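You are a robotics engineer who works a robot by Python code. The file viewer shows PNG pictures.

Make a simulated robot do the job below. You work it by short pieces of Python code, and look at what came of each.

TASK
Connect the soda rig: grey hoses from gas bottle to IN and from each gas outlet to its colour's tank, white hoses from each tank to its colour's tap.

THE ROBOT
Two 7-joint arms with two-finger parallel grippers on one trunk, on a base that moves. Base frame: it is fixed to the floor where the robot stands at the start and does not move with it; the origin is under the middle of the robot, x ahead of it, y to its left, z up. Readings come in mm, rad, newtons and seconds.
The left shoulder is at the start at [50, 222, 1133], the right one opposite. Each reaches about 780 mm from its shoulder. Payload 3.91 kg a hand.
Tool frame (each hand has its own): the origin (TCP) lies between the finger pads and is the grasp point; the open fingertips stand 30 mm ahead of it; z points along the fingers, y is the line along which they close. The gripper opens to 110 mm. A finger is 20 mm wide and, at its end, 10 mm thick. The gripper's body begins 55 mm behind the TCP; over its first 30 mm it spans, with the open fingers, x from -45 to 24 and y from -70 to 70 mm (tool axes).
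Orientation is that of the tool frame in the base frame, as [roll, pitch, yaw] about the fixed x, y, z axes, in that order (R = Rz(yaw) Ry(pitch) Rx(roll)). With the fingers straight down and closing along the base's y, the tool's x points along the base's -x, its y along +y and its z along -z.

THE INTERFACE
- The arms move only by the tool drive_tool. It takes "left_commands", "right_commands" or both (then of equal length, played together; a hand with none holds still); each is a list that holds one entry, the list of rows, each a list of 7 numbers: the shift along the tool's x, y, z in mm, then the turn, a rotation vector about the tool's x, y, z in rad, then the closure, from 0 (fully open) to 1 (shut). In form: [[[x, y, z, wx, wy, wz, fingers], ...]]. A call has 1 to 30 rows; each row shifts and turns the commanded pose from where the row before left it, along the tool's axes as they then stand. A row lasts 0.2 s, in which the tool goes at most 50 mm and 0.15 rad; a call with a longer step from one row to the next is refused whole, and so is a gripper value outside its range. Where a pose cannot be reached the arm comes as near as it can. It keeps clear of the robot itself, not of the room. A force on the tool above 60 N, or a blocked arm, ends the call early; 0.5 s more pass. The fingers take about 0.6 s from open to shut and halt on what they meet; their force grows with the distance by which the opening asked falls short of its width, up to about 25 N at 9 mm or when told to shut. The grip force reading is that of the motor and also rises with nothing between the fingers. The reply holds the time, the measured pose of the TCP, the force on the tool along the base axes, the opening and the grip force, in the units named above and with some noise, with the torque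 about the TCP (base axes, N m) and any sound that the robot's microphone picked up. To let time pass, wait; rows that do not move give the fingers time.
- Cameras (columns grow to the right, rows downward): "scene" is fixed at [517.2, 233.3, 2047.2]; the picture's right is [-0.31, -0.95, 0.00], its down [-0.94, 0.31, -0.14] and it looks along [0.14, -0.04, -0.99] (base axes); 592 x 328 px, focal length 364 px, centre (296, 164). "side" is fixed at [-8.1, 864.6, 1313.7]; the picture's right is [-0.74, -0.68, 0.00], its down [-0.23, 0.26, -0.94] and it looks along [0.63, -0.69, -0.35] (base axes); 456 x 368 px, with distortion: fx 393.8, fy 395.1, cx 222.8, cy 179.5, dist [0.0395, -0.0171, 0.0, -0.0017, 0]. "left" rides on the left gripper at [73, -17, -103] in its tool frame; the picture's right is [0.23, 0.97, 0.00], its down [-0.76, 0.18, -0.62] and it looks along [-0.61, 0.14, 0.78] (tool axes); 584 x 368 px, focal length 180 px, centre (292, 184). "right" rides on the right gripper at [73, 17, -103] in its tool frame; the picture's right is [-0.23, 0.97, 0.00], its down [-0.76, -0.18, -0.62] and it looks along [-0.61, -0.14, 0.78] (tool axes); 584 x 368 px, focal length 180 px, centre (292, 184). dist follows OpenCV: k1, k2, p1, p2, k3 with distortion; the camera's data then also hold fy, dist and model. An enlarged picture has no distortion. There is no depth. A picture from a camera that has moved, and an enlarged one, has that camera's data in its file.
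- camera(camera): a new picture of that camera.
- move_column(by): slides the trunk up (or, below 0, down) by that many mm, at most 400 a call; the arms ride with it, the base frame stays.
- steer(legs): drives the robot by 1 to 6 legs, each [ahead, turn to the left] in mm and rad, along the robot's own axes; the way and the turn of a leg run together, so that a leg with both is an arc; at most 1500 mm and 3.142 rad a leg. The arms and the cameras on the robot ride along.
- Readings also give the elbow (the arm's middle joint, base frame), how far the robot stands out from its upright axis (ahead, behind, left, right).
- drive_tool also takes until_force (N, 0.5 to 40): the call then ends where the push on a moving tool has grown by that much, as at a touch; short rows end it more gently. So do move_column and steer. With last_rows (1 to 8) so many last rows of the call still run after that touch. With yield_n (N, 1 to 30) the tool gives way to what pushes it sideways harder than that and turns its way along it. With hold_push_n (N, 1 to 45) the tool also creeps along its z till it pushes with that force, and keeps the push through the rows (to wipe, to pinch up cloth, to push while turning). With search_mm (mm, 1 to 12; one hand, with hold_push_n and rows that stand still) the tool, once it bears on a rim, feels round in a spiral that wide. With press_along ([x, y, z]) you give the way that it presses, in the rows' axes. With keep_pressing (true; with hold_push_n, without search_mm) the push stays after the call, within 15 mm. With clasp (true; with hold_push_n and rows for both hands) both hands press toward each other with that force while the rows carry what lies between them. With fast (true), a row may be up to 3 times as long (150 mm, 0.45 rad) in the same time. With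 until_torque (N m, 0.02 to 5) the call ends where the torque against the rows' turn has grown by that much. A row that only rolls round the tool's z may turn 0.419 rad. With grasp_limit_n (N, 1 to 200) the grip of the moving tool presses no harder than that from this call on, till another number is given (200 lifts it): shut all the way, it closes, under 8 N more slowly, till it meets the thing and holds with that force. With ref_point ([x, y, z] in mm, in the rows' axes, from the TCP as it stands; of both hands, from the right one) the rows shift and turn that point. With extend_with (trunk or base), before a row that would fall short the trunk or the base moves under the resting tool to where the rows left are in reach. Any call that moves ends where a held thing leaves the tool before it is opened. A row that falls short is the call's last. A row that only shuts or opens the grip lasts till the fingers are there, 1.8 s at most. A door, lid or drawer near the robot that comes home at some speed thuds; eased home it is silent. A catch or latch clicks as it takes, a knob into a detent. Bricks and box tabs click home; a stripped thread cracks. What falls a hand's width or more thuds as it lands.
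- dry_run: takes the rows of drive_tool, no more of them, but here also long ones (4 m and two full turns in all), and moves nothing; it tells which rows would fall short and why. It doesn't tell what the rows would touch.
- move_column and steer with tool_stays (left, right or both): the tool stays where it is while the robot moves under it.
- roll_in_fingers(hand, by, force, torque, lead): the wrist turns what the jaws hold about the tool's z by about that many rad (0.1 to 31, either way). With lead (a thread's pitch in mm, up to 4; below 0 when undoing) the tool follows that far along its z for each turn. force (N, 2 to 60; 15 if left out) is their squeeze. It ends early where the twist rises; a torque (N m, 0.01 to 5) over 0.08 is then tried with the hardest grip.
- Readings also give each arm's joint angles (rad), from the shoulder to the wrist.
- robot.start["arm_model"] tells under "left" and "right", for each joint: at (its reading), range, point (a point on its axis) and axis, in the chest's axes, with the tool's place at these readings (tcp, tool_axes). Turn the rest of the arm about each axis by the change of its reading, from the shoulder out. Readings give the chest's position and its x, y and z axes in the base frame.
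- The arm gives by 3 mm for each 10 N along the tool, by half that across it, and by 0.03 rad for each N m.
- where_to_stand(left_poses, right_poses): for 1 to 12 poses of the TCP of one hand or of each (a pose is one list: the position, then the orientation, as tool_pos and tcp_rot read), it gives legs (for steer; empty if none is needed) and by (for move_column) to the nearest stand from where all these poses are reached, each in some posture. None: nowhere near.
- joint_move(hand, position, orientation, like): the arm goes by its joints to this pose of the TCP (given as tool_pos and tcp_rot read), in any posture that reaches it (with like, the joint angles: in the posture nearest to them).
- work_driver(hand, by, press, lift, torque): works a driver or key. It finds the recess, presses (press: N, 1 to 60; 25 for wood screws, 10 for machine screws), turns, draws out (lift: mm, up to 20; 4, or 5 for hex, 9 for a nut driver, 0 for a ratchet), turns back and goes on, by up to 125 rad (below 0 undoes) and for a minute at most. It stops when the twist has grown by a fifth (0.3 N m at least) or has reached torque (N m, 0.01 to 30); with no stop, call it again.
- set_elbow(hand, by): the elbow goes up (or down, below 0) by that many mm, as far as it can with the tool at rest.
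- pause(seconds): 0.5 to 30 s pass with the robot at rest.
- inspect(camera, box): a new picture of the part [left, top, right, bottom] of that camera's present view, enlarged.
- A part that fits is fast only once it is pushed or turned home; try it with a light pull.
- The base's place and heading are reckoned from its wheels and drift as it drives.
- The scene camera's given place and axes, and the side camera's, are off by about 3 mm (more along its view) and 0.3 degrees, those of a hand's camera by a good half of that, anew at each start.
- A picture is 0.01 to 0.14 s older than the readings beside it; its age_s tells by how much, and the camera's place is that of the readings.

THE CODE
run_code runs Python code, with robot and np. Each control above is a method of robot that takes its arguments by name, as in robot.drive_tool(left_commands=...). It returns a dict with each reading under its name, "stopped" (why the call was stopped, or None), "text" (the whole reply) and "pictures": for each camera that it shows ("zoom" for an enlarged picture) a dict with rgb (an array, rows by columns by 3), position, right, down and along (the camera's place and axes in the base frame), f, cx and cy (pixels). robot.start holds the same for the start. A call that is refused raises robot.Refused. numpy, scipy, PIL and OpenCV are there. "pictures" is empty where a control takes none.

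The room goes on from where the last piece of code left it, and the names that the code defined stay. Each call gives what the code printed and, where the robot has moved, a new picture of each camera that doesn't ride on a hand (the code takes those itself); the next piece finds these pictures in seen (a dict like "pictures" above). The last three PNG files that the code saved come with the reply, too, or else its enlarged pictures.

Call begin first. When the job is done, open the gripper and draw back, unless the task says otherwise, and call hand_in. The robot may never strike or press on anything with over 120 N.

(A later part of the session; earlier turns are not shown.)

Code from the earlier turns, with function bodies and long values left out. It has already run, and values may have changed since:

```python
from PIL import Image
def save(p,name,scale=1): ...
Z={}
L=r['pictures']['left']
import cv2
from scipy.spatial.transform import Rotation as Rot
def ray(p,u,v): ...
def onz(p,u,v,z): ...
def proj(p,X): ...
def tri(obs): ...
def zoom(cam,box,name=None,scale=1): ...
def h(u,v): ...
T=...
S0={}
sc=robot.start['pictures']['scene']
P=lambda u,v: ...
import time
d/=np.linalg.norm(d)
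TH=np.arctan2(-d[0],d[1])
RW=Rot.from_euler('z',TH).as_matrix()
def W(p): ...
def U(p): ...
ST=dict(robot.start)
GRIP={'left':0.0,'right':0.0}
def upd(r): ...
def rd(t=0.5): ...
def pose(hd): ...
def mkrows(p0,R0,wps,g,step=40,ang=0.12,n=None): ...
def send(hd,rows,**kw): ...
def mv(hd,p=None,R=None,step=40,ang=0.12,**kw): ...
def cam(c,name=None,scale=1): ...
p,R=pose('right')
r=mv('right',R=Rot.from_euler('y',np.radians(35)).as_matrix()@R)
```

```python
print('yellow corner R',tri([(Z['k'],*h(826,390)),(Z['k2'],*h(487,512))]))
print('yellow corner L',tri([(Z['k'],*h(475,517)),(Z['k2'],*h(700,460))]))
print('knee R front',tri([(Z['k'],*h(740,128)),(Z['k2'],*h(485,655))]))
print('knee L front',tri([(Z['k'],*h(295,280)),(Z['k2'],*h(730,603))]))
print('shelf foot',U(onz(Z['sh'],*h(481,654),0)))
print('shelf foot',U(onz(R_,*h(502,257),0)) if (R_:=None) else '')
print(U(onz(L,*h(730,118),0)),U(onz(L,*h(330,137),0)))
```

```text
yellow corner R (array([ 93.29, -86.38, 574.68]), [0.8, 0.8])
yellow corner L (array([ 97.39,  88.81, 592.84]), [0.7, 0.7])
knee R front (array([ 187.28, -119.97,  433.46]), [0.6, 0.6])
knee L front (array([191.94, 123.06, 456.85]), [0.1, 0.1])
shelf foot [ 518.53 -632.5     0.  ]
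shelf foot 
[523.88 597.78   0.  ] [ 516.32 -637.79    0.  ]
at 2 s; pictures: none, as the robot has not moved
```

```python
from scipy.optimize import least_squares
AM=robot.start['arm_model']
def _rot(a,t):
    K=np.array([[0,-a[2],a[1]],[a[2],0,-a[0]],[-a[1],a[0],0]]); return np.eye(3)+np.sin(t)*K+(1-np.cos(t))*K@K
MOD={h_:dict(at=np.array(m['at']),rg=np.array(m['range']),pt=np.array(m['point']),ax=np.array(m['axis'])/np.linalg.norm(m['axis'],axis=1)[:,None],tcp=np.array(m['tcp']),R=np.array(m['tool_axes']).T) for h_,m in AM.items()}
def fkc(hd,q):
    m=MOD[hd]; R=np.eye(3); t=np.zeros(3); P=[];A=[]
    for i in range(7):
        P.append(R@m['pt'][i]+t); A.append(R@m['ax'][i])
        Ri=_rot(m['ax'][i],q[i]-m['at'][i]); t=t+R@(m['pt'][i]-Ri@m['pt'][i]); R=R@Ri
    return R@m['tcp']+t,R@m['R'],np.array(P),np.array(A)
def chest(): return np.array(ST['chest position']),np.array(ST['chest axes']).T
def fk(hd,q,ch=None):
    c,C=ch or chest(); p,R,P,A=fkc(hd,q); return c+C@p,C@R,c+P@C.T
print(fk('right',ST['right_joint angles'])[:2],pose('right'))
p,R=pose('right'); mv('right',R=Rot.from_euler('y',np.radians(-35)).as_matrix()@R)
for nm,p_,pts in [('WA',Z['d'],[(376,168,380,112),(460,173,464,118)]),('WB',Z['d'],[(737,130,778,92),(791,195,832,156)]),
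   ('G1',Z['e'],[(272,481,246,518),(331,533,303,566)]),('G2',Z['e'],[(890,314,937,321),(880,384,927,391)]),('G3',Z['e'],[(845,80,873,49),(898,128,926,98)]),('G4',Z['e'],[(558,445,511,439),(548,517,501,512)]),('WD',Z['e'],[(584,84,556,122),(641,128,613,165)])]:
    for a in pts:
        c=U(onz(p_,*h(*a[:2]),890)); t=U(onz(p_,*h(*a[2:]),890)); print(nm,c,round(np.degrees(np.arctan2(*(t-c)[1::-1]))))
for nm,a in [('WC',(443,96,477,104)),('WC',(428,148,462,157)),('G5',(139,252,120,281)),('G5',(186,281,170,311))]:
    c=U(onz(Z['b'],*a[:2],890)); t=U(onz(Z['b'],*a[2:],890)); print(nm,c,round(np.degrees(np.arctan2(*(t-c)[1::-1]))))
r=upd(robot.move_column(by=60))
r=upd(robot.steer(legs=[[0,TH+0.002],[200,0]])); print(r['text'])
```

```text
(array([ 331.01,  -83.27, 1175.81]), array([[-0.82, -0.  , -0.57],
       [-0.  ,  1.  ,  0.  ],
       [ 0.57,  0.  , -0.82]])) (array([ 332.4,  -82.1, 1176.8]), array([[-0.82,  0.  , -0.57],
       [-0.  ,  1.  ,  0.  ],
       [ 0.57,  0.  , -0.82]]))
WA [764.76 434.86 890.  ] -35
WA [740.41 402.65 890.  ] -35
WB [684.03 281.67 890.  ] -80
WB [643.67 276.52 890.  ] -80
G1 [ 747.92 -140.05  890.  ] 111
G1 [ 706.08 -150.42  890.  ] 106
G2 [ 636.16 -477.68  890.  ] -133
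G2 [ 607.15 -449.21  890.  ] -133
G3 [ 759.7  -538.22  890.  ] -76
G3 [ 720.4  -546.03  890.  ] -77
G4 [ 677.51 -281.82  890.  ] 49
G4 [ 647.66 -253.9   890.  ] 50
WD [ 839.3  -414.81  890.  ] 110
WD [ 800.41 -426.28  890.  ] 109
WC [ 622.52 -141.52  890.  ] -137
WC [ 596.99 -110.36  890.  ] -139
G5 [651.08 107.38 890.  ] 113
G5 [614.67  90.56 890.  ] 118
clock: 7.5
left_tool_pos: [520.4, 444.9, 1286.6]
left_tcp_rot: [-3.141, -0.001, -2.867]
left_ft_force: [1.0, -0.7, 1.4]
left_ft_torque: [0.02, -0.03, 0.0]
left_finger_gap: 109.7
left_grasp_force: 0.2
left_joint angles: [-0.487, 2.45, 0.845, 1.384, 2.302, -1.806, 0.48]
left_elbow: [244.2, 485.6, 1397.8]
right_tool_pos: [528.5, 63.8, 1234.9]
right_tcp_rot: [3.138, -0.001, -2.867]
right_ft_force: [0.4, -0.4, -0.2]
right_ft_torque: [0.0, -0.01, 0.01]
right_finger_gap: 110.2
right_grasp_force: 0.1
right_joint angles: [2.271, 0.525, -1.576, 1.815, -0.892, 1.745, -1.791]
right_elbow: [529.6, -221.2, 1363.4]
trunk travel left (down, up): [-433.0, 49.0]
robot x, y, heading: [186.1, 54.8, 0.277]
stands out: [472.0, 293.0, 474.0, 409.0]
chest position: [188.3, 52.7, 1191.6]
chest axes: [[0.9623, 0.2718, -0.0003], [-0.2718, 0.9623, 0.0], [0.0003, 0.0001, 1.0]]
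at 7 s; pictures: scene, side
```

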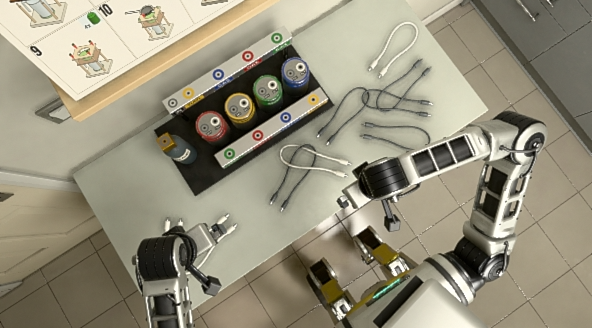

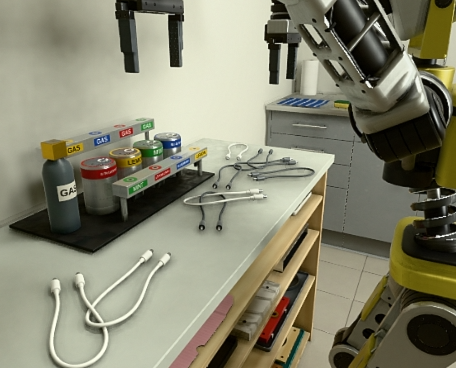

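```python
r=upd(robot.steer(legs=[[62,0]])); print(r['stopped'],U([*ST['robot x, y, heading'][:2],0]),ST['robot x, y, heading'],U(ST['chest position']))
def ori(az,el,up):
    a,e=np.radians(az),np.radians(el)
    z=np.array([np.cos(e)*np.cos(a),np.cos(e)*np.sin(a),-np.sin(e)]); x=np.array([np.sin(e)*np.cos(a),np.sin(e)*np.sin(a),np.cos(e)])*(1 if up else -1)
    return RW@np.stack([x,np.cross(z,x),z],1)
def ik1(hd,p,R,q0,ch=None,it=60,center=0.0):
    c,C=ch or chest(); p=C.T@(p-c); R=C.T@R; m=MOD[hd]; lo,hi=m['rg'][:,0]+0.03,m['rg'][:,1]-0.03
    q=np.clip(np.array(q0,float),lo,hi); mid=(lo+hi)/2; hw=(hi-lo)/2
    for k in range(it):
        t,Rt,P,A=fkc(hd,q); e=np.r_[(p-t)/200,cv2.Rodrigues(R@Rt.T)[0].ravel()]
        n=np.linalg.norm(e)
        if n<2e-3 and (center==0 or k>25): break
        J=np.vstack([np.cross(A,t-P).T/200,A.T]); 
        if n>0.5: e=e*0.5/n
        for _ in range(2):
            Jp=J.T@np.linalg.inv(J@J.T+2e-3*np.eye(6)); dq=Jp@e
            if center and k<25:
                g=-center*((q-mid)/hw)**3; dq=dq+(np.eye(7)-Jp@J)@g
            bad=((q+dq<lo)&(q<=lo+1e-6))|((q+dq>hi)&(q>=hi-1e-6))
            if not bad.any(): break
            J[:,bad]=0
        q=np.clip(q+dq,lo,hi)
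    return q,n<5e-3
def margin(hd,q):
    m=MOD[hd]['rg']; return float(np.min(np.minimum(q-m[:,0],m[:,1]-q)))
rng=np.random.default_rng(0)
def iks(hd,p,R,n=12,ch=None):
    m=MOD[hd]['rg']; out=[]
    for i in range(n):
        q,ok=ik1(hd,p,R,rng.uniform(m[:,0],m[:,1]),ch,center=0.5)
        if ok: out.append(q)
    return sorted(out,key=lambda q:-margin(hd,q))
t0=time.time()
for hd in('left','right'):
  for k in ['gY','gG','Rg','Bo','tG','tY']:
    s=''
    for az in(-40,-20,0,20,40):
        R=ori(az,45,False); p=S0[k]+[0,0,40]-22*R[:,2]
        o=iks(hd,p,R,6); s+=' %4.2f'%margin(hd,o[0]) if o else '  -- '
    print(hd,k,s)
print(time.time()-t0)
```

```text
stopped in leg 1: the robot was blocked (the scanner: something stands in the base's way); the commanded pose is now the measured one [220.31   0.43   0.  ] [211.9, 60.3, 0.277] [ 219.35   -0.03 1191.3 ]
left gY   --   --   --   --   -- 
left gG   --   --   --   --   -- 
left Rg  0.82 0.90 0.86 0.69 0.46
left Bo   --   --   --   --   -- 
left tG  0.94 0.66 0.60 0.65 0.52
left tY  0.35 0.23 0.03  --   -- 
right gY   --   --   --   --   -- 
right gG   --   --   --   --   -- 
right Rg   --   --   --   --   -- 
right Bo  0.50 0.73 0.82 0.91 0.86
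right tG   --   --  0.09 0.27 0.39
right tY  0.10 0.65 0.68 0.81 0.03
9.532426357269287
at 10 s; pictures: scene, side
```

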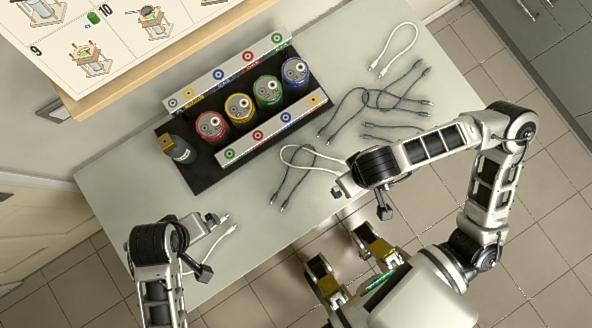

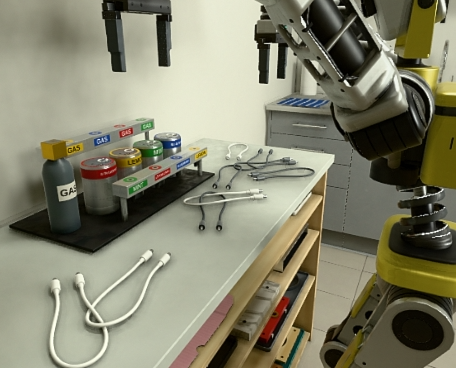

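```python
print(ST['left_tool_pos'],U(ST['left_tool_pos']),U(ST['right_tool_pos']))
R=ori(0,45,False); p=W([700,250,1120])
for hd,pp in(('left',[700,250,1120]),):
    o=iks(hd,W(pp),R,10); print(np.array(o))
r=robot.dry_run(left_commands=[mkrows(*pose('left'),[(p,R)],0)]); print(r['text'])
mv('left',p,R)
Z['gr']=zoom('side',[90,0,330,190],'gr.png',2)
print(ST['left_joint angles'])
cam('left','l.png',2);
```

```text
[542.7, 450.8, 1287.0] [ 644.8   286.31 1287.  ] [ 549.68  -82.84 1235.8 ]
[[ 1.65  1.15 -1.42  2.19 -2.1   1.34 -2.07]
 [-0.54  2.22  0.59  2.19  1.18 -0.86  1.34]
 [ 1.23  1.08 -0.94  2.19  0.96 -1.51  0.97]
 [ 1.39  1.12 -1.12  2.19  1.   -1.44  1.01]
 [ 1.43  1.13 -1.17  2.19  1.01 -1.42  1.03]
 [ 1.45  1.13 -1.19  2.19  1.01 -1.41  1.03]
 [ 1.45  1.13 -1.19  2.19  1.01 -1.41  1.03]]
every row is in reach
[-0.572, 2.211, 0.621, 2.187, 1.166, -0.878, 1.346]
at 12 s; pictures: scene, side, gr.png, l.png
```

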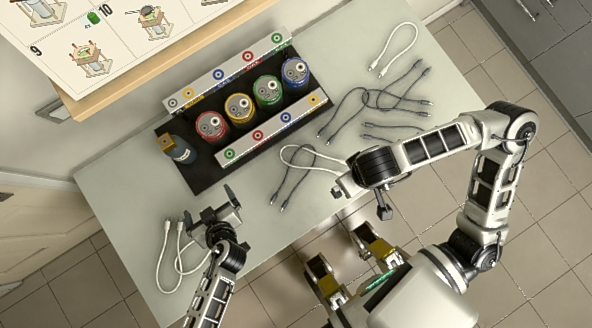

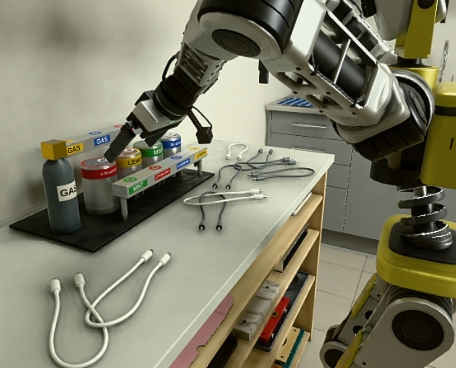

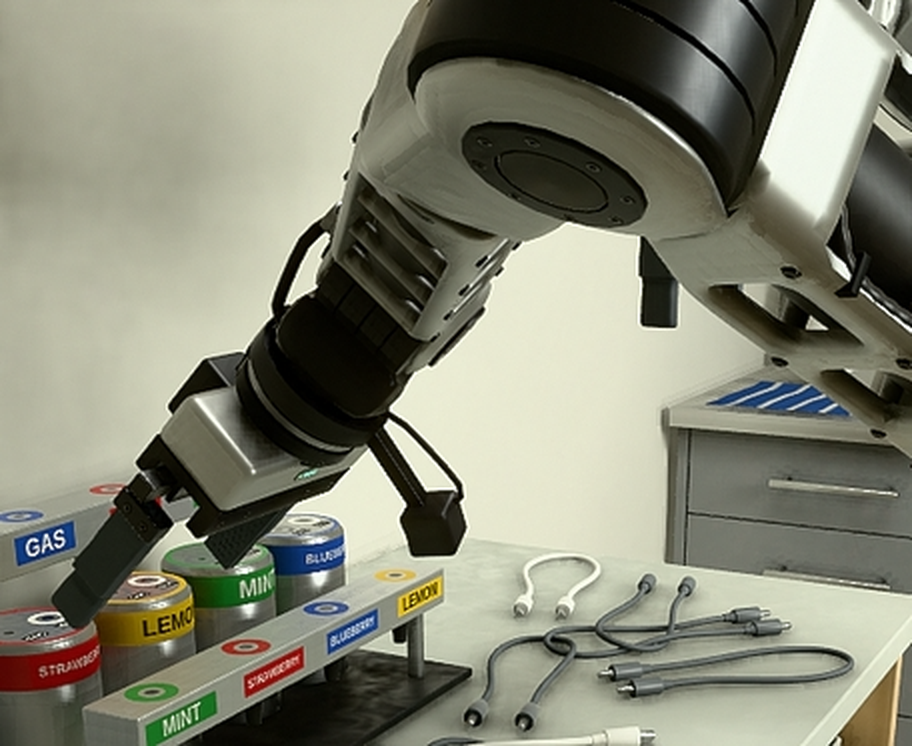

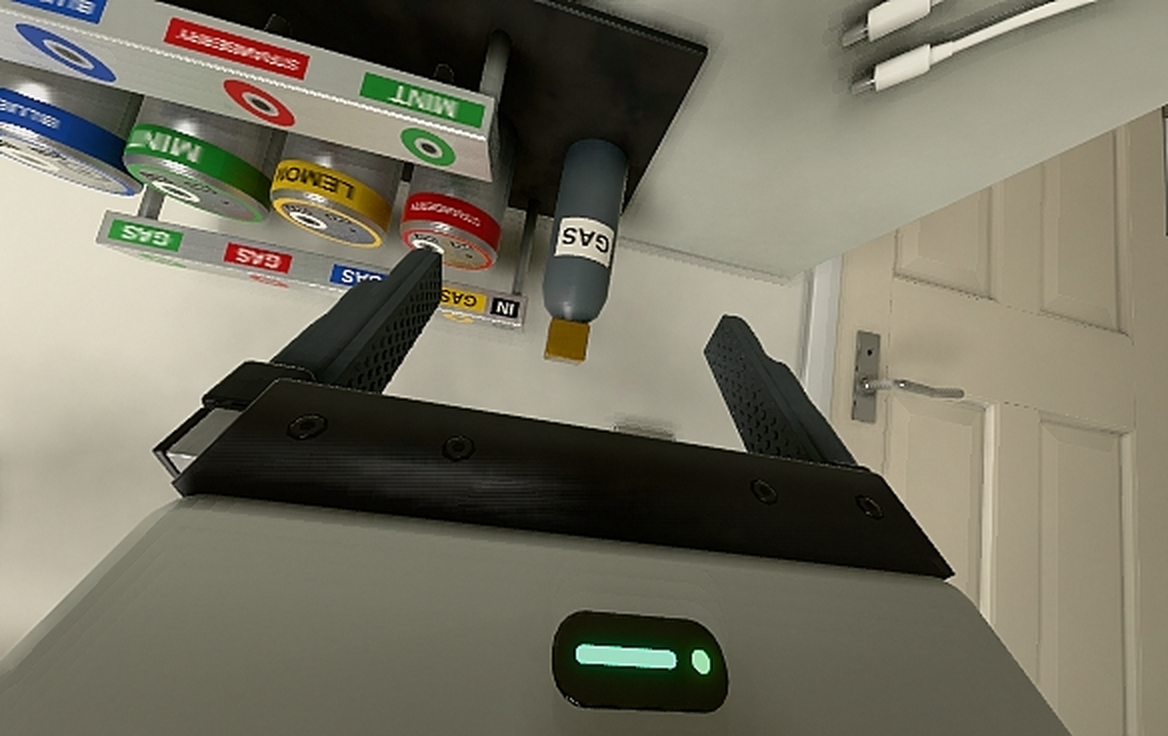

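```python
def eul(R): return [float(x) for x in Rot.from_matrix(R).as_euler('xyz')]
def jm(hd,p,R,like=None):
    kw={} if like is None else dict(like=[float(x) for x in like])
    r=upd(robot.joint_move(hand=hd,position=[float(x) for x in p],orientation=eul(R),**kw))
    if r['stopped']: print('STOPPED',r['stopped'])
    return r
R=ori(0,60,False); p=W([700,250,1200])
mv('left',p,R)
o=iks('left',p,R,10); print(np.array(o))
q=[q for q in o if q[0]>0.5 and q[4]>0][0]
r=jm('left',p,R,q); print(ST['left_joint angles'],ST['left_elbow'])
for hd,pp in(('right',[760,-150,1150]),):
    o=iks(hd,W(pp),ori(10,65,False),10); print(np.array(o))
print(ST['right_joint angles'])
```

```text
MISS left 3.3 0.003 clock: 13.3
left_tool_pos: [603.9, 432.6, 1202.2]
left_tcp_rot: [-3.139, 0.522, -2.863]
left_ft_force: [1.1, 0.4, 0.7]
left_ft_torque: [0.02, -0.01, 0.01]
left_finger_gap: 109.7
left_grasp_force: 0.0
left_joint angles: [-0.464, 2.325, 0.744, 1.869, 1.868, -1.119, 0.82]
left_elbow: [245.0, 516.6, 137
[[ 1.97  0.99 -1.47  1.88 -1.64  1.58 -2.26]
 [ 1.97  0.99 -1.47  1.88 -1.64  1.59 -2.26]
 [ 1.96  0.99 -1.46  1.88 -1.64  1.59 -2.26]
 [-0.51  2.3   0.81  1.88  1.82 -1.15  0.84]
 [-0.51  2.3   0.81  1.88  1.82 -1.15  0.84]]
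Traceback (most recent call last):
  File "code14", line 11, in <module>
    q=[q for q in o if q[0]>0.5 and q[4]>0][0]
      ~~~~~~~~~~~~~~~~~~~~~~~~~~~~~~~~~~~~~^^^
IndexError: list index out of range
at 13 s; pictures: scene, side
```

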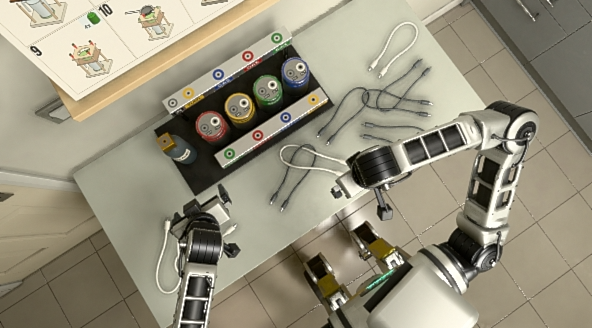

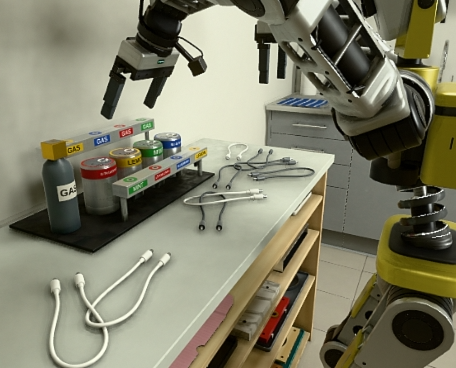

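```python
r=jm('left',p,R,o[0]); print(ST['left_joint angles'],ST['left_elbow'])
def camat(hd,X,half=40,name=None,scale=1):
    # enlarged picture of a hand camera round base point X
    p,R=pose(hd); c=camgeo(hd,p,R); u,v=proj(c,X); hw=half*584/368
    u=np.clip(u,hw,584-hw); v=np.clip(v,half,368-half)
    return zoom(hd,[u-hw,v-half,u+hw,v+half],name,scale)
CM={}
for hd in('left','right'):
    rd(); pc=cam(hd); p_,R_=pose(hd)
    CM[hd]=dict(position=R_.T@(pc['position']-p_),**{k:R_.T@pc[k] for k in('right','down','along')},f=pc['f'],cx=pc['cx'],cy=pc['cy']); print(CM[hd])
def camgeo(hd,p,R):
    c=dict(CM[hd]); c['position']=p+R@c['position']
    for k in('right','down','along'): c[k]=R@c[k]
    return c
mv('right',W([600,-300,1250]))
mv('left',W([850,100,1150]),ori(-10,65,False))
print(ST['left_joint angles'])
c1=cam('left','l.png',2); z1=camat('left',S0['Yg'],70,'z.png',2)
```

```text
[1.916, 0.984, -1.405, 1.874, -1.662, 1.614, -2.267] [298.1, 561.3, 1254.7]
{'position': array([  71.72,  -17.99, -102.39]), 'right': array([0.23, 0.97, 0.  ]), 'down': array([-0.76,  0.18, -0.62]), 'along': array([-0.61,  0.14,  0.78]), 'f': 180.5, 'cx': 292.0, 'cy': 184.0}
{'position': array([  71.74,   17.31, -103.  ]), 'right': array([-0.23,  0.97, -0.  ]), 'down': array([-0.76, -0.18, -0.62]), 'along': array([-0.61, -0.14,  0.78]), 'f': 180.5, 'cx': 292.0, 'cy': 184.0}
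MISS right 3.4 0.002 clock: 21.5
left_tool_pos: [606.3, 430.9, 1199.8]
left_tcp_rot: [3.141, 0.526, -2.871]
left_ft_force: [0.4, 1.0, -0.1]
left_ft_torque: [-0.02, 0.01, -0.02]
left_finger_gap: 109.7
left_grasp_force: 0.2
left_joint angles: [1.916, 0.984, -1.405, 1.874, -1.662, 1.614, -2.265]
left_elbow: [298.1, 561.3, 
[1.789, 0.286, -1.501, 1.007, -1.688, 1.429, -2.578]
at 23 s; pictures: scene, side, l.png, z.png
```

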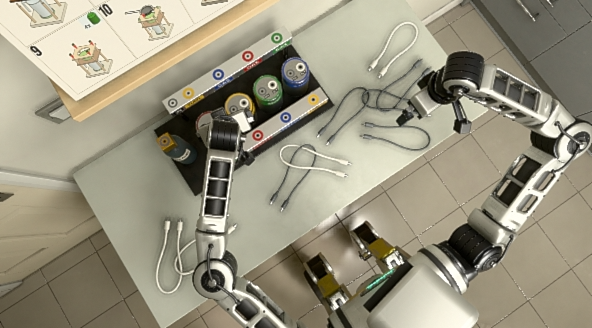

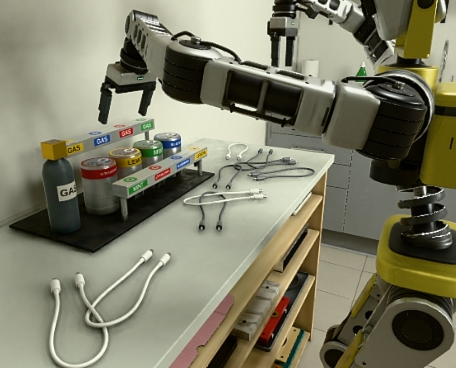

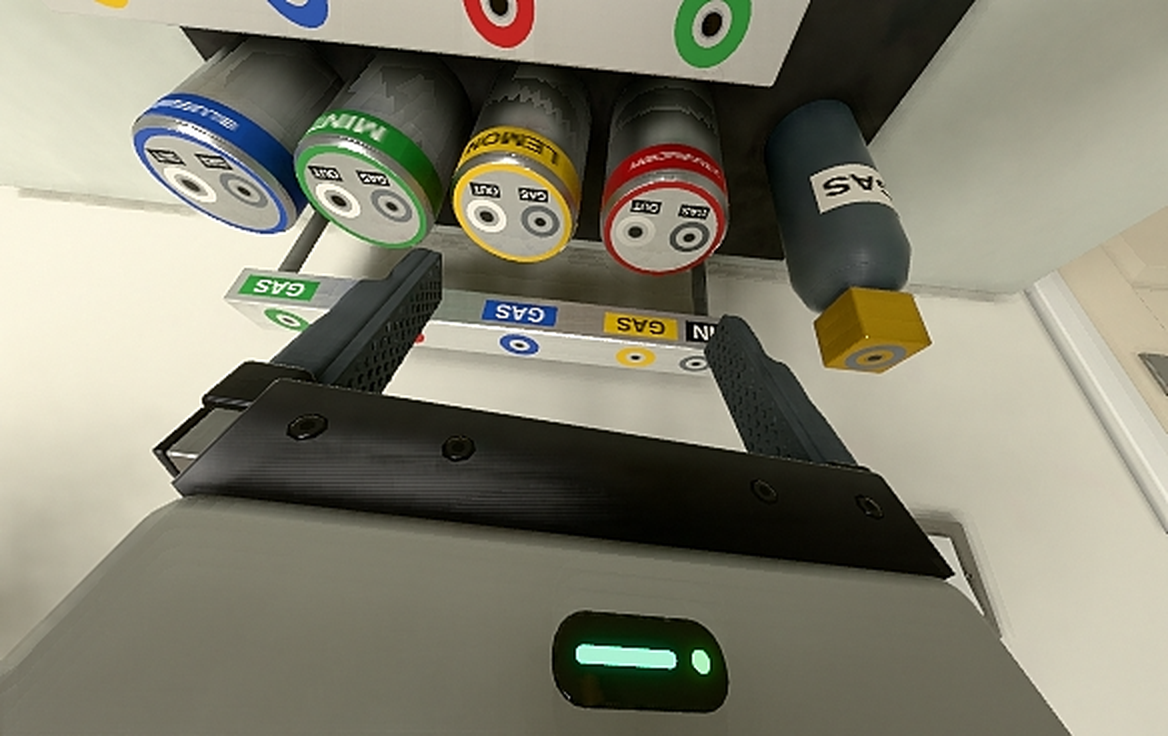

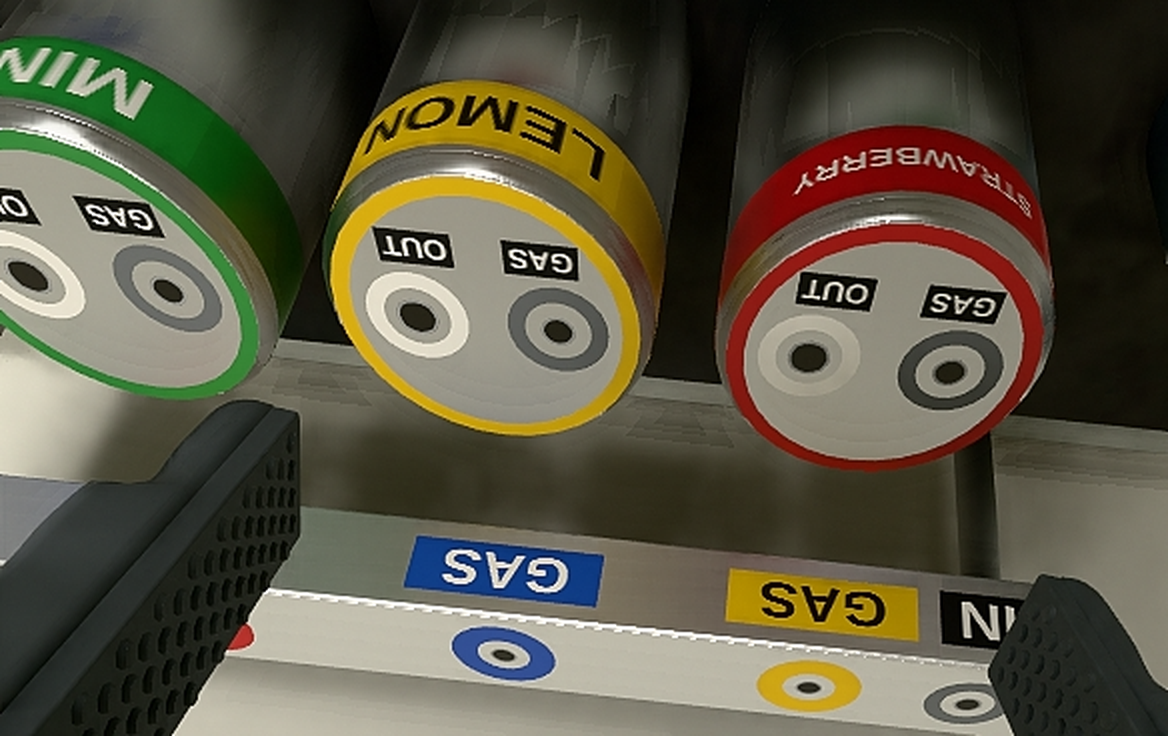

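```python
SN={'bottle':(922.5,264,1097),'IN':(1020,196,1057)}
for k,v in zip('YBRG',(144,44,-56,-156)): SN['g'+k]=(1020,v,1057)
for k,v in zip('RYGB',(144,44,-56,-156)): SN[k+'g']=(922.5,v+18,1017); SN[k+'o']=(922.5,v-18,1017)
for k,v in zip('GRBY',(144,44,-56,-156)): SN['t'+k]=(825,v,987)
SN={k:np.array(v,float) for k,v in SN.items()}
def holer(k): return 4.6 if (k[0]=='t' or k[1]=='o' and k!='bottle') else 3.5
def rect(p,X,half=24,res=0.25):
    n=int(half/res); g=np.arange(-n,n+1)*res
    G=X+g[None,:,None]*(-RW[:,1])+g[:,None,None]*(-RW[:,0])   # right = -v, down = -u
    uv=proj(p,G.reshape(-1,3)).reshape(len(g),len(g),2).astype(np.float32)
    im=cv2.remap(np.asarray(p['rgb']).astype(np.uint8),uv[...,0],uv[...,1],cv2.INTER_CUBIC,borderMode=cv2.BORDER_CONSTANT)
    return im,G,uv
def findhole(p,X,r,half=20):
    res=0.25; im,G,uv=rect(p,X,half,res); g=im.astype(np.float32).mean(2)
    m=int(7/res); yy,xx=np.mgrid[-m:m+1,-m:m+1]*res; rr=np.hypot(xx,yy)
    t=np.clip((rr-r)/0.6+0.5,0,1).astype(np.float32); mask=(rr<6.6).astype(np.float32)
    s=cv2.matchTemplate(g,t,cv2.TM_CCOEFF_NORMED,mask=mask); s=np.nan_to_num(s,nan=-1,posinf=-1,neginf=-1); s[s>1.001]=-1
    j,i=np.unravel_index(np.argmax(s),s.shape)
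    if not(0<j<s.shape[0]-1 and 0<i<s.shape[1]-1): return None,0,im
    di=0.5*(s[j,i-1]-s[j,i+1])/(s[j,i-1]-2*s[j,i]+s[j,i+1]); dj=0.5*(s[j-1,i]-s[j+1,i])/(s[j-1,i]-2*s[j,i]+s[j+1,i])
    Y=G[j+m,i+m]+di*res*(-RW[:,1])+dj*res*(-RW[:,0])
    return Y,float(s[j,i]),im
OBS=[]
def gather(hd,keys=None):
    rd(); p,R=pose(hd); c=camgeo(hd,p,R); n=0
    for k in keys or SN:
        X=W(SN[k]); u,v=proj(c,X)
        if not(30<u<554 and 12<v<185) or (X-c['position'])@c['along']<50: continue
        z=camat(hd,X,32); Y,s,im=findhole(z,X,holer(k))
        if Y is not None and s>0.85:
            OBS.append(dict(hd=hd,k=k,uv=proj(z,Y),cam={a:b for a,b in z.items() if a!='rgb'},p=p,R=R,view=ST['clock'])); n+=1
            print(k,U(Y-X)[:2],round(s,2),end='; ')
    print('->',n)
t0=time.time(); gather('left'); print(time.time()-t0)
for pp,az,el in [([830,0,1130],-25,75),([880,230,1170],-30,60),([800,150,1080],10,55)]:
    mv('left',W(pp),ori(az,el,False)); gather('left')
mv('left',W([650,330,1200]),ori(0,60,False))
for pp,az,el in [([850,-120,1150],10,65),([830,-10,1130],25,75),([880,-250,1150],30,60),([800,-150,1080],-10,55)]:
    mv('right',W(pp),ori(az,el,False)); gather('right')
save(cam('right'),'r.png',2)
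```

```text
IN [-5.5 -2.4] 0.97; gY [-5.62 -3.04] 0.97; gB [-5.93 -4.26] 0.97; gG [-6.6  -6.61] 0.96; Rg [-7.16 -2.64] 0.94; Ro [-7.25 -2.97] 0.97; Yg [-7.48 -3.6 ] 0.97; Yo [-7.55 -3.93] 0.97; Gg [-7.78 -4.54] 0.97; Go [-7.93 -4.78] 0.97; Bg [-8.08 -5.46] 0.97; Bo [-8.24 -5.66] 0.97; tG [-8.25 -2.54] 0.98; -> 13
6.995800495147705
Rg [-7.53 -1.48] 0.96; Ro [-7.5  -1.69] 0.95; Yg [-7.64 -2.19] 0.92; Yo [-7.64 -2.45] 0.95; Gg [-7.74 -3.08] 0.97; Go [-7.84 -3.39] 0.96; Bg [-7.83 -4.19] 0.97; tG [-8.32 -1.42] 0.97; tR [-8.51 -2.1 ] 0.97; tB [-8.74 -2.95] 0.97; tY [-8.9  -4.04] 0.97; -> 11
MISS left 114.5 0.136 clock: 26.5
left_tool_pos: [792.6, 348.1, 1150.1]
left_tcp_rot: [-3.134, 0.397, 2.946]
left_ft_force: [-0.4, 0.7, -0.1]
left_ft_torque: [-0.02, 0.02, -0.03]
left_finger_gap: 109.7
left_grasp_force: 0.0
left_joint angles: [1.765, 0.319, -1.438, 0.911, -1.588, 1.442, -3.009]
left_elbow: [452.8, 432.4,
bottle [-7.23 -1.81] 0.96; gY [-7.1  -3.68] 0.97; gB [-7.31 -4.74] 0.97; Rg [-8.28 -3.17] 0.96; Ro [-8.36 -3.44] 0.96; Yg [-8.57 -3.98] 0.97; Yo [-8.64 -4.29] 0.97; Go [-9.05 -5.11] 0.97; Bg [-9.19 -5.89] 0.98; Bo [-9.37 -6.09] 0.97; tR [-9.45 -3.65] 0.97; tB [-9.82 -4.35] 0.97; tY [-10.15  -5.33] 0.97; -> 13
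Rg [-12.48  -5.46] 0.91; Ro [-12.4   -5.06] 0.88; Yo [-12.24  -4.19] 0.89; Gg [-12.26  -3.74] 0.92; Go [-12.41  -3.34] 0.86; tG [-11.12  -5.03] 0.96; tR [-11.08  -4.41] 0.97; -> 7
MISS left 5.0 0.006 clock: 31.0
left_tool_pos: [534.0, 489.9, 1201.6]
left_tcp_rot: [3.139, 0.518, -2.867]
left_ft_force: [0.2, 0.1, -0.6]
left_ft_torque: [-0.01, 0.0, 0.0]
left_finger_gap: 109.7
left_grasp_force: 0.1
left_joint angles: [1.946, 1.272, -1.367, 1.997, -1.581, 1.649, -2.423]
left_elbow: [214.7, 581.5, 123
MISS right 5.9 0.002 clock: 33.3
left_tool_pos: [536.6, 490.2, 1201.7]
left_tcp_rot: [3.141, 0.518, -2.865]
left_ft_force: [-1.4, 0.2, -0.4]
left_ft_torque: [0.02, 0.0, -0.01]
left_finger_gap: 109.7
left_grasp_force: 0.3
left_joint angles: [1.946, 1.271, -1.368, 1.997, -1.583, 1.649, -2.419]
left_elbow: [215.9, 580.4, 1
IN [-5.82 -4.98] 0.97; gY [-6.05 -4.77] 0.97; gR [-6.79 -3.71] 0.98; gG [-7.05 -3.06] 0.98; Rg [-5.26 -4.43] 0.98; Ro [-5.33 -4.19] 0.95; Yg [-5.57 -3.95] 0.98; Yo [-5.6  -3.73] 0.96; Gg [-5.86 -3.45] 0.98; Go [-6.03 -3.26] 0.98; Bg [-6.18 -2.87] 0.97; Bo [-6.36 -2.6 ] 0.98; tB [-5.16 -3.05] 0.95; tY [-5.55 -2.47] 0.98; -> 14
Ro [-7.49 -4.14] 0.96; Yg [-7.77 -3.43] 0.97; Yo [-7.84 -2.97] 0.97; Gg [-8.05 -2.17] 0.97; Go [-8.24 -1.66] 0.97; Bg [-8.37 -0.84] 0.98; Bo [-8.54 -0.25] 0.97; tG [-6.17 -3.77] 0.96; tR [-6.4  -2.75] 0.96; tB [-6.72 -1.7 ] 0.97; tY [-6.93 -0.53] 0.97; -> 11
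MISS right 121.6 0.138 clock: 36.6
left_tool_pos: [534.4, 489.2, 1200.8]
left_tcp_rot: [3.141, 0.516, -2.864]
left_ft_force: [0.1, 0.1, 0.4]
left_ft_torque: [0.03, -0.02, 0.0]
left_finger_gap: 109.7
left_grasp_force: 0.1
left_joint angles: [1.943, 1.274, -1.37, 2.002, -1.587, 1.646, -2.417]
left_elbow: [217.2, 581.6, 1234
Rg [-8.1  -6.56] 0.97; Ro [-8.13 -6.04] 0.93; Gg [-8.52 -3.85] 0.99; Go [-8.63 -3.35] 0.97; Bg [-8.69 -2.41] 0.97; Bo [-8.83 -1.85] 0.98; tG [-6.65 -5.57] 0.93; tR [-6.8 -4.3] 0.95; tB [-7.   -3.15] 0.96; tY [-7.08 -1.92] 0.96; -> 10
gY [-9.55 -7.59] 0.95; gB [-9.85 -6.  ] 0.94; Yg [-6.97 -5.21] 0.95; Yo [-6.98 -4.76] 0.89; Gg [-7.16 -4.13] 0.95; Bg [-7.36 -3.08] 0.94; Bo [-7.62 -2.54] 0.87; tB [-5.91 -3.64] 0.97; tY [-6.05 -2.71] 0.96; -> 9
at 39 s; pictures: scene, side, r.png
```

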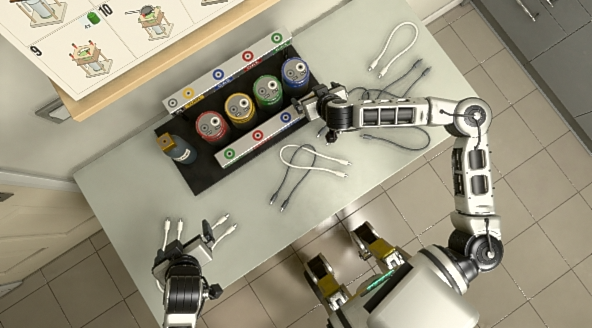

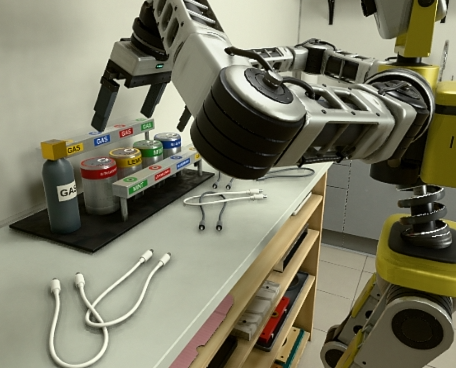

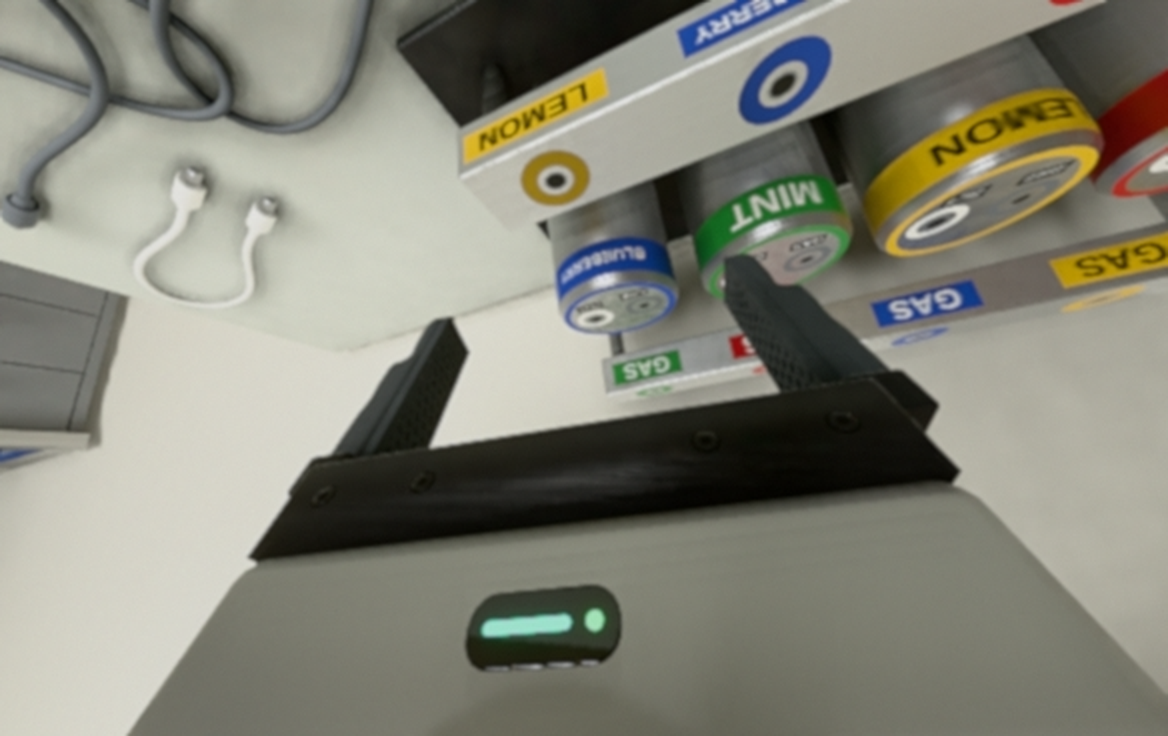

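```python
def fixcam(c,d):
    # correction d (shift 3, turn 3) in the camera's own axes
    A=np.stack([c['right'],c['down'],c['along']],1); o=dict(c)
    o['position']=c['position']+A@d[:3]; B=A@Rot.from_rotvec(d[3:6]).as_matrix()
    o['right'],o['down'],o['along']=B.T; return o
C0=np.array([922.,0,1017])
def rigpt(x,P): return W(Rot.from_euler('z',x[3]).as_matrix()@(P-C0)+C0+x[:3])
views=sorted({o['view'] for o in OBS})
def res(x):
    e=[]
    for o in OBS:
        d=x[4:10] if o['hd']=='left' else x[10:16]; i=views.index(o['view'])
        c=fixcam(o['cam'],d+x[16+6*i:22+6*i]); X=rigpt(x,SN[o['k']])
        e+=list((proj(c,X)-o['uv'])/c['f']*np.linalg.norm(X-c['position'])/0.3)
    e+=list(x[4:7]/2)+list(x[7:10]/0.004)+list(x[10:13]/2)+list(x[13:16]/0.004)
    for i in range(len(views)): e+=list(x[16+6*i:19+6*i]/0.5)+list(x[19+6*i:22+6*i]/0.0015)
    return np.array(e)
s=least_squares(res,np.zeros(16+6*len(views)),loss='soft_l1'); x=s.x
np.set_printoptions(precision=4); print('rig',x[:4]); print('L',x[4:10]); print('R',x[10:16]); print(x[16:].reshape(-1,6)); np.set_printoptions(precision=2)
print('rms',np.sqrt(np.mean(s.fun[:2*len(OBS)]**2))*0.3)
for hd in('left','right'):
    print(hd,np.mean([o['R'].T@(o['cam']['position']-o['p']) for o in OBS if o['hd']==hd],0),np.std([o['R'].T@(o['cam']['position']-o['p']) for o in OBS if o['hd']==hd],0))
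print([ (o['view'],o['cam']['position']) for o in OBS[:5]])
```

```text
rig [-6.6972 -3.6779 -0.6661 -0.0024]
L [-0.2355 -0.246   3.6307 -0.      0.0005  0.0003]
R [-0.7683  0.4874 -2.0875  0.0002 -0.0008 -0.0006]
[[-0.1867 -0.6131 -0.1782  0.0009 -0.     -0.0007]
 [-0.3683 -0.0797  0.0363 -0.     -0.0001  0.0005]
 [ 0.3789 -0.0221  0.2768  0.0002  0.0011 -0.0002]
 [ 0.1628  1.4591 -0.001  -0.0012 -0.0009  0.0003]
 [ 0.2594 -0.5263  0.1217  0.0009  0.0002 -0.0002]
 [-0.0631  0.1858 -0.1467 -0.0003 -0.0001 -0.0004]
 [-0.154   0.742  -0.0812 -0.0009 -0.0003  0.0003]
 [-0.0659 -0.214   0.0124  0.0003  0.      0.0001]]
rms 0.04785310442789075
left [  71.58  -17.28 -103.36] [1.5  1.22 0.51]
right [  71.72   16.5  -103.04] [0.85 1.03 0.48]
[(23.7, array([ 686.8,  298.4, 1212.9])), (23.7, array([ 686.8,  298.4, 1212.9])), (23.7, array([ 686.8,  298.4, 1212.9])), (23.7, array([ 686.8,  298.4, 1212.9])), (23.7, array([ 686.8,  298.4, 1212.9]))]
at 39 s; pictures: none, as the robot has not moved
```

```python
CFIX={'left':x[4:10].copy(),'right':x[10:16].copy()}; RIG=x[:4].copy()
for i in range(6):
    r=rd(); c=cam('right'); p,R=pose('right'); print(r['clock'],r['right_tool_pos'],r['right_tcp_rot'],r['chest position'],r['robot x, y, heading'],c['position'],R.T@(c['position']-p),r['right_ft_force'])
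r=robot.camera(camera='right'); print(r.keys())
print(robot.dry_run(right_commands=[mkrows(*pose('right'),[(W([880,-250,1150]),ori(30,60,False))],0)]))
```

```text
39.9 [811.2, 73.3, 1080.2] [3.138, 0.611, -3.045] [210.8, 58.7, 1193.6] [211.9, 60.3, 0.277] [ 693.1   77.8 1124. ] [  70.8    16.24 -103.01] [-0.3, 0.5, 0.1]
40.4 [811.2, 73.3, 1080.2] [3.138, 0.611, -3.045] [210.8, 58.7, 1193.6] [211.9, 60.3, 0.277] [ 693.1   77.8 1124. ] [  70.8    16.24 -103.01] [-0.4, -0.1, 0.3]
40.9 [811.2, 73.3, 1080.2] [3.138, 0.611, -3.045] [210.8, 58.7, 1193.6] [211.9, 60.3, 0.277] [ 693.1   77.9 1124. ] [  70.79   16.34 -103.  ] [-0.2, 1.3, -0.1]
41.4 [811.2, 73.3, 1080.2] [3.138, 0.611, -3.045] [210.8, 58.7, 1193.6] [211.9, 60.3, 0.277] [ 693.1   77.9 1124. ] [  70.79   16.34 -103.  ] [0.5, -0.5, -0.4]
41.9 [811.2, 73.3, 1080.2] [3.138, 0.611, -3.045] [210.8, 58.7, 1193.6] [211.9, 60.3, 0.277] [ 693.1   77.9 1124. ] [  70.79   16.34 -103.  ] [0.6, 0.6, 1.2]
42.4 [811.2, 73.3, 1080.2] [3.138, 0.611, -3.045] [210.8, 58.7, 1193.6] [211.9, 60.3, 0.277] [ 693.1   77.9 1124. ] [  70.79   16.34 -103.  ] [-0.4, -0.6, -0.1]
dict_keys(['stopped', 'text', 'taken', 'pictures'])
{'stopped': None, 'text': 'right hand would fall short: row 5, 6 (row 5: joint 7 at its end (1 is at the shoulder); short by 8.0 mm and 0.035 rad; another posture of the arm reaches the last pose; with extend_with the robot looks for a place from which the rows are in reach)', 'right hand would fall short': 'row 5, 6 (row 5: joint 7 at its end (1 is at the shoulder); short by 8.0 mm and 0.035 rad; another posture of the arm reaches the last pose; with extend_with the robot looks for a place from which the rows are in reach)', 'pictures': {}}
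at 42 s; pictures: scene, side
```

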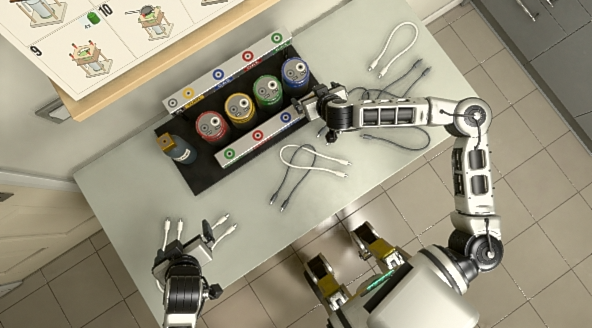

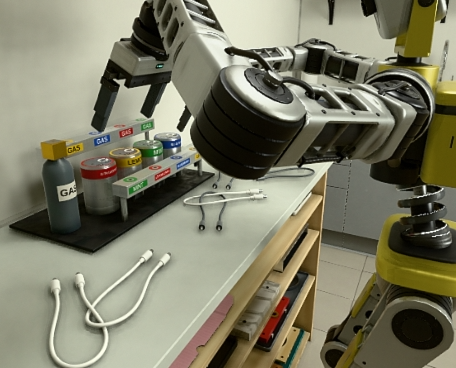

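```python
def RO(): return RW@Rot.from_euler('z',RIG[3]).as_matrix()
def OD(P): return RO()@(np.asarray(P,float)-C0)+RW@(C0+RIG[:3])
def RG(p): return RO().T@(np.asarray(p,float)-RW@(C0+RIG[:3]))+C0
def pose(hd): return RG(ST[hd+'_tool_pos']),RO().T@Rot.from_euler('xyz',ST[hd+'_tcp_rot']).as_matrix()
def chest(): return RG(ST['chest position']),RO().T@np.array(ST['chest axes']).T
def force(hd): return RO().T@np.array(ST[hd+'_ft_force'])
def Q(hd): return np.array(ST[hd+'_joint angles'])
def ori(az,el,up):
    a,e=np.radians(az),np.radians(el)
    z=np.array([np.cos(e)*np.cos(a),np.cos(e)*np.sin(a),-np.sin(e)]); x=np.array([np.sin(e)*np.cos(a),np.sin(e)*np.sin(a),np.cos(e)])*(1 if up else -1)
    return np.stack([x,np.cross(z,x),z],1)
def conv(c,name):
    c=dict(c)
    if name in CFIX:
        c=fixcam(c,CFIX[name]); c['position']=RG(c['position']); M=RO().T
    else: c['position']=RW.T@c['position']; M=RW.T
    for k in('right','down','along'): c[k]=M@c[k]
    c['name']=name; return c
def cam(c,name=None,scale=1):
    p=conv(robot.camera(camera=c)['pictures'][c],c)
    if name: save(p,name,scale)
    return p
def zoom(c,box,name=None,scale=1):
    p=conv(robot.inspect(camera=c,box=[int(round(b)) for b in box])['pictures']['zoom'],c)
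    if name: save(p,name,scale)
    return p
FIX={k:conv(robot.start['pictures'][k],k) for k in('scene','side')}
for hd,s_ in(('left',-1),('right',1)): CM[hd]['position']=np.array([72.,17*s_,-103])
SZ={'left':(584,368),'right':(584,368),'scene':(592,328),'side':(456,368)}
def look(c,X,half=32,name=None,scale=1):
    g=FIX[c] if c in FIX else camgeo(c,*pose(c)); u,v=proj(g,X); w_,h_=SZ[c]; hw=half*w_/h_
    u=np.clip(u,hw,w_-hw); v=np.clip(v,half,h_-half)
    return zoom(c,[u-hw,v-half,u+hw,v+half],name,scale)
def rect(p,X,half=24,res=0.25):
    n=int(half/res); g=np.arange(-n,n+1)*res
    G=np.asarray(X,float)+g[None,:,None]*np.array([0,-1.,0])+g[:,None,None]*np.array([-1.,0,0])
    uv=proj(p,G.reshape(-1,3)).reshape(len(g),len(g),2).astype(np.float32)
    return cv2.remap(np.asarray(p['rgb']).astype(np.uint8),uv[...,0],uv[...,1],cv2.INTER_CUBIC,borderMode=cv2.BORDER_CONSTANT),G,uv
def findhole(p,X,r,half=20):
    res=0.25; im,G,uv=rect(p,X,half,res); g=im.astype(np.float32).mean(2)
    m=int(7/res); yy,xx=np.mgrid[-m:m+1,-m:m+1]*res; rr=np.hypot(xx,yy)
    t=np.clip((rr-r)/0.6+0.5,0,1).astype(np.float32); mask=(rr<6.6).astype(np.float32)
    s=cv2.matchTemplate(g,t,cv2.TM_CCOEFF_NORMED,mask=mask); s=np.nan_to_num(s,nan=-1,posinf=-1,neginf=-1); s[s>1.001]=-1
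    j,i=np.unravel_index(np.argmax(s),s.shape)
    if not(0<j<s.shape[0]-1 and 0<i<s.shape[1]-1): return None,0,im
    di=0.5*(s[j,i-1]-s[j,i+1])/(s[j,i-1]-2*s[j,i]+s[j,i+1]); dj=0.5*(s[j-1,i]-s[j+1,i])/(s[j-1,i]-2*s[j,i]+s[j+1,i])
    return G[j+m,i+m]+np.array([-dj*res,-di*res,0]),float(s[j,i]),im
class Short(Exception): pass
def dry(**kw):
    r=robot.dry_run(**kw)
    return None if 'every row is in reach' in r['text'] else r['text']
def mv(hd,p=None,R=None,step=30,ang=0.12,via=(),fine=False,check=True,**kw):
    p0,R0=pose(hd)
    p=p0 if p is None else np.array(p,float); R=R0 if R is None else R
    wps=[(np.array(a,float),b) for a,b in via]+[(p,R)]
    rows=mkrows(p0,R0,wps,GRIP[hd],step,ang)
    if check:
        t=dry(**{hd+'_commands':[rows if len(rows)<=30 else mkrows(p0,R0,wps,GRIP[hd],120,0.4)]})
        if t: raise Short(t)
    r=send(hd,rows,**kw)
    if r['stopped'] and not kw: raise Short(r['stopped'])
    p1,R1=pose(hd); e=np.linalg.norm(p1-p); ea=np.linalg.norm(Rot.from_matrix(R1.T@R).as_rotvec())
    if (e>8 or ea>0.04) and not kw: raise Short('miss %s %.1f %.3f'%(hd,e,ea))
    if fine and (e>1.2 or ea>0.008): send(hd,mkrows(p1,R1,[(p,R)],GRIP[hd]))
    return r
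def rel(hd,d,step=20,**kw):
    p0,R0=pose(hd); return send(hd,mkrows(p0,R0,[(p0+np.array(d,float),R0)],GRIP[hd],step),**kw)
def grip(hd,gap,**kw):
    GRIP[hd]=float(np.clip(1-gap/110,0,1)); r=send(hd,[[0,0,0,0,0,0,GRIP[hd]]],**kw); return ST[hd+'_finger_gap']
def jm(hd,p,R,like=None):
    kw={} if like is None else dict(like=[float(x) for x in like])
    r=upd(robot.joint_move(hand=hd,position=[float(x) for x in OD(p)],orientation=eul(RO()@R),**kw))
    if r['stopped']: raise Short(r['stopped'])
    return r
def st(hd):
    p,R=pose(hd); z=R[:,2]
    print(hd,p,'az %.1f el %.1f xz %.2f'%(np.degrees(np.arctan2(z[1],z[0])),-np.degrees(np.arcsin(z[2])),R[2,0]),'q',Q(hd),'gap',ST[hd+'_finger_gap'],'F',force(hd))
def fams(hd,p,R,n=14,ch=None):
    out=[]
    for q in iks(hd,np.array(p,float),R,n,ch):
        if q[0]>0.3 and not any(np.abs(q-o).max()<0.6 for o in out): out.append(q)
    return np.array(out)
mv('right',[700,-250,1130])
st('right'); st('left')
print(fams('right',[635,-268,912],ori(50,45,True)))
print(fams('right',[600,-310,1000],ori(50,45,True)))
print(fams('right',[700,-200,1100],ori(20,45,False)))
```

```text
right [ 700.37 -249.67 1130.87] az -9.6 el 54.8 xz -0.58 q [ 1.92  1.05 -1.65  2.08 -1.88  1.46 -1.93] gap 110.2 F [ 0.73  0.   -0.2 ]
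left [ 653.22  328.74 1201.67] az 0.1 el 60.4 xz -0.49 q [ 1.94  1.27 -1.37  2.   -1.58  1.65 -2.42] gap 109.7 F [0.95 0.05 0.2 ]
[[ 0.67  1.43 -1.14  2.02 -1.5   0.47 -0.52]
 [ 1.83 -0.21  2.4   2.02  2.04  1.49 -2.79]
 [ 1.89 -0.13  2.47  2.02 -1.16 -1.4   0.31]]
[[ 0.67  1.76 -0.99  2.16 -1.06  0.56 -0.78]
 [ 0.93  1.73 -1.22  2.16  2.02 -0.61  2.4 ]
 [ 2.16 -0.05  2.31  2.16 -1.47 -1.44  0.33]
 [ 2.22  0.01  2.35  2.16  1.63  1.36 -2.82]]
[[ 1.31  1.12 -1.12  2.2   1.09 -1.21  0.74]
 [ 1.51  1.15 -1.35  2.2  -2.03  1.13 -2.35]]
at 44 s; pictures: scene, side
```

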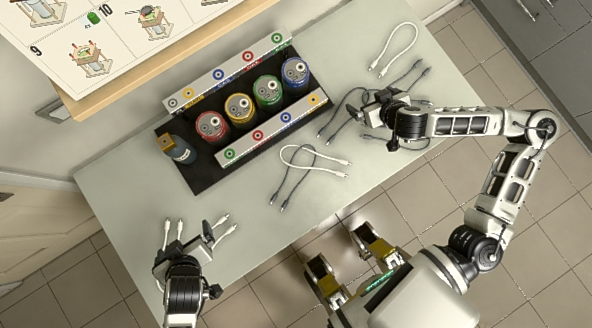

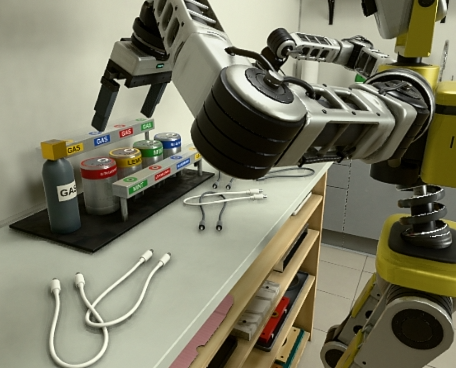

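```python
mv('left',[520,300,1330],ori(0,60,False)); st('left'); print(RG(ST['left_elbow']))
Rg_=ori(50,45,True)
mv('right',[630,-290,1020],Rg_); st('right'); print(RG(ST['right_elbow']))
grip('right',36)
mv('right',[632,-272,950],Rg_,fine=True); st('right')
c=cam('right','r.png',2); z=look('right',[648,-254,890],40,'z.png',2)
im,G,uv=rect(z,[655,-262,890],50,0.2); Image.fromarray(im).save('rect.png')
```

```text
left [ 521.45  300.2  1331.37] az 0.1 el 59.9 xz -0.50 q [ 2.52  1.2  -1.39  2.01 -1.15  2.02 -2.21] gap 109.7 F [ 0.8  -0.12  0.1 ]
[ 342.51  495.66 1297.87]
right [ 628.36 -289.54 1020.77] az 49.6 el 45.1 xz 0.71 q [ 1.49  1.61 -1.63  2.13 -1.28  0.73 -0.53] gap 110.2 F [-0.67 -0.54  0.  ]
[ 286.76 -520.52 1191.77]
right [ 632.86 -273.45  949.47] az 50.6 el 45.1 xz 0.71 q [ 1.34  1.51 -1.73  2.08 -1.38  0.51 -0.54] gap 35.8 F [ 1.    0.24 -1.1 ]
at 52 s; pictures: scene, side, r.png, z.png, rect.png
```

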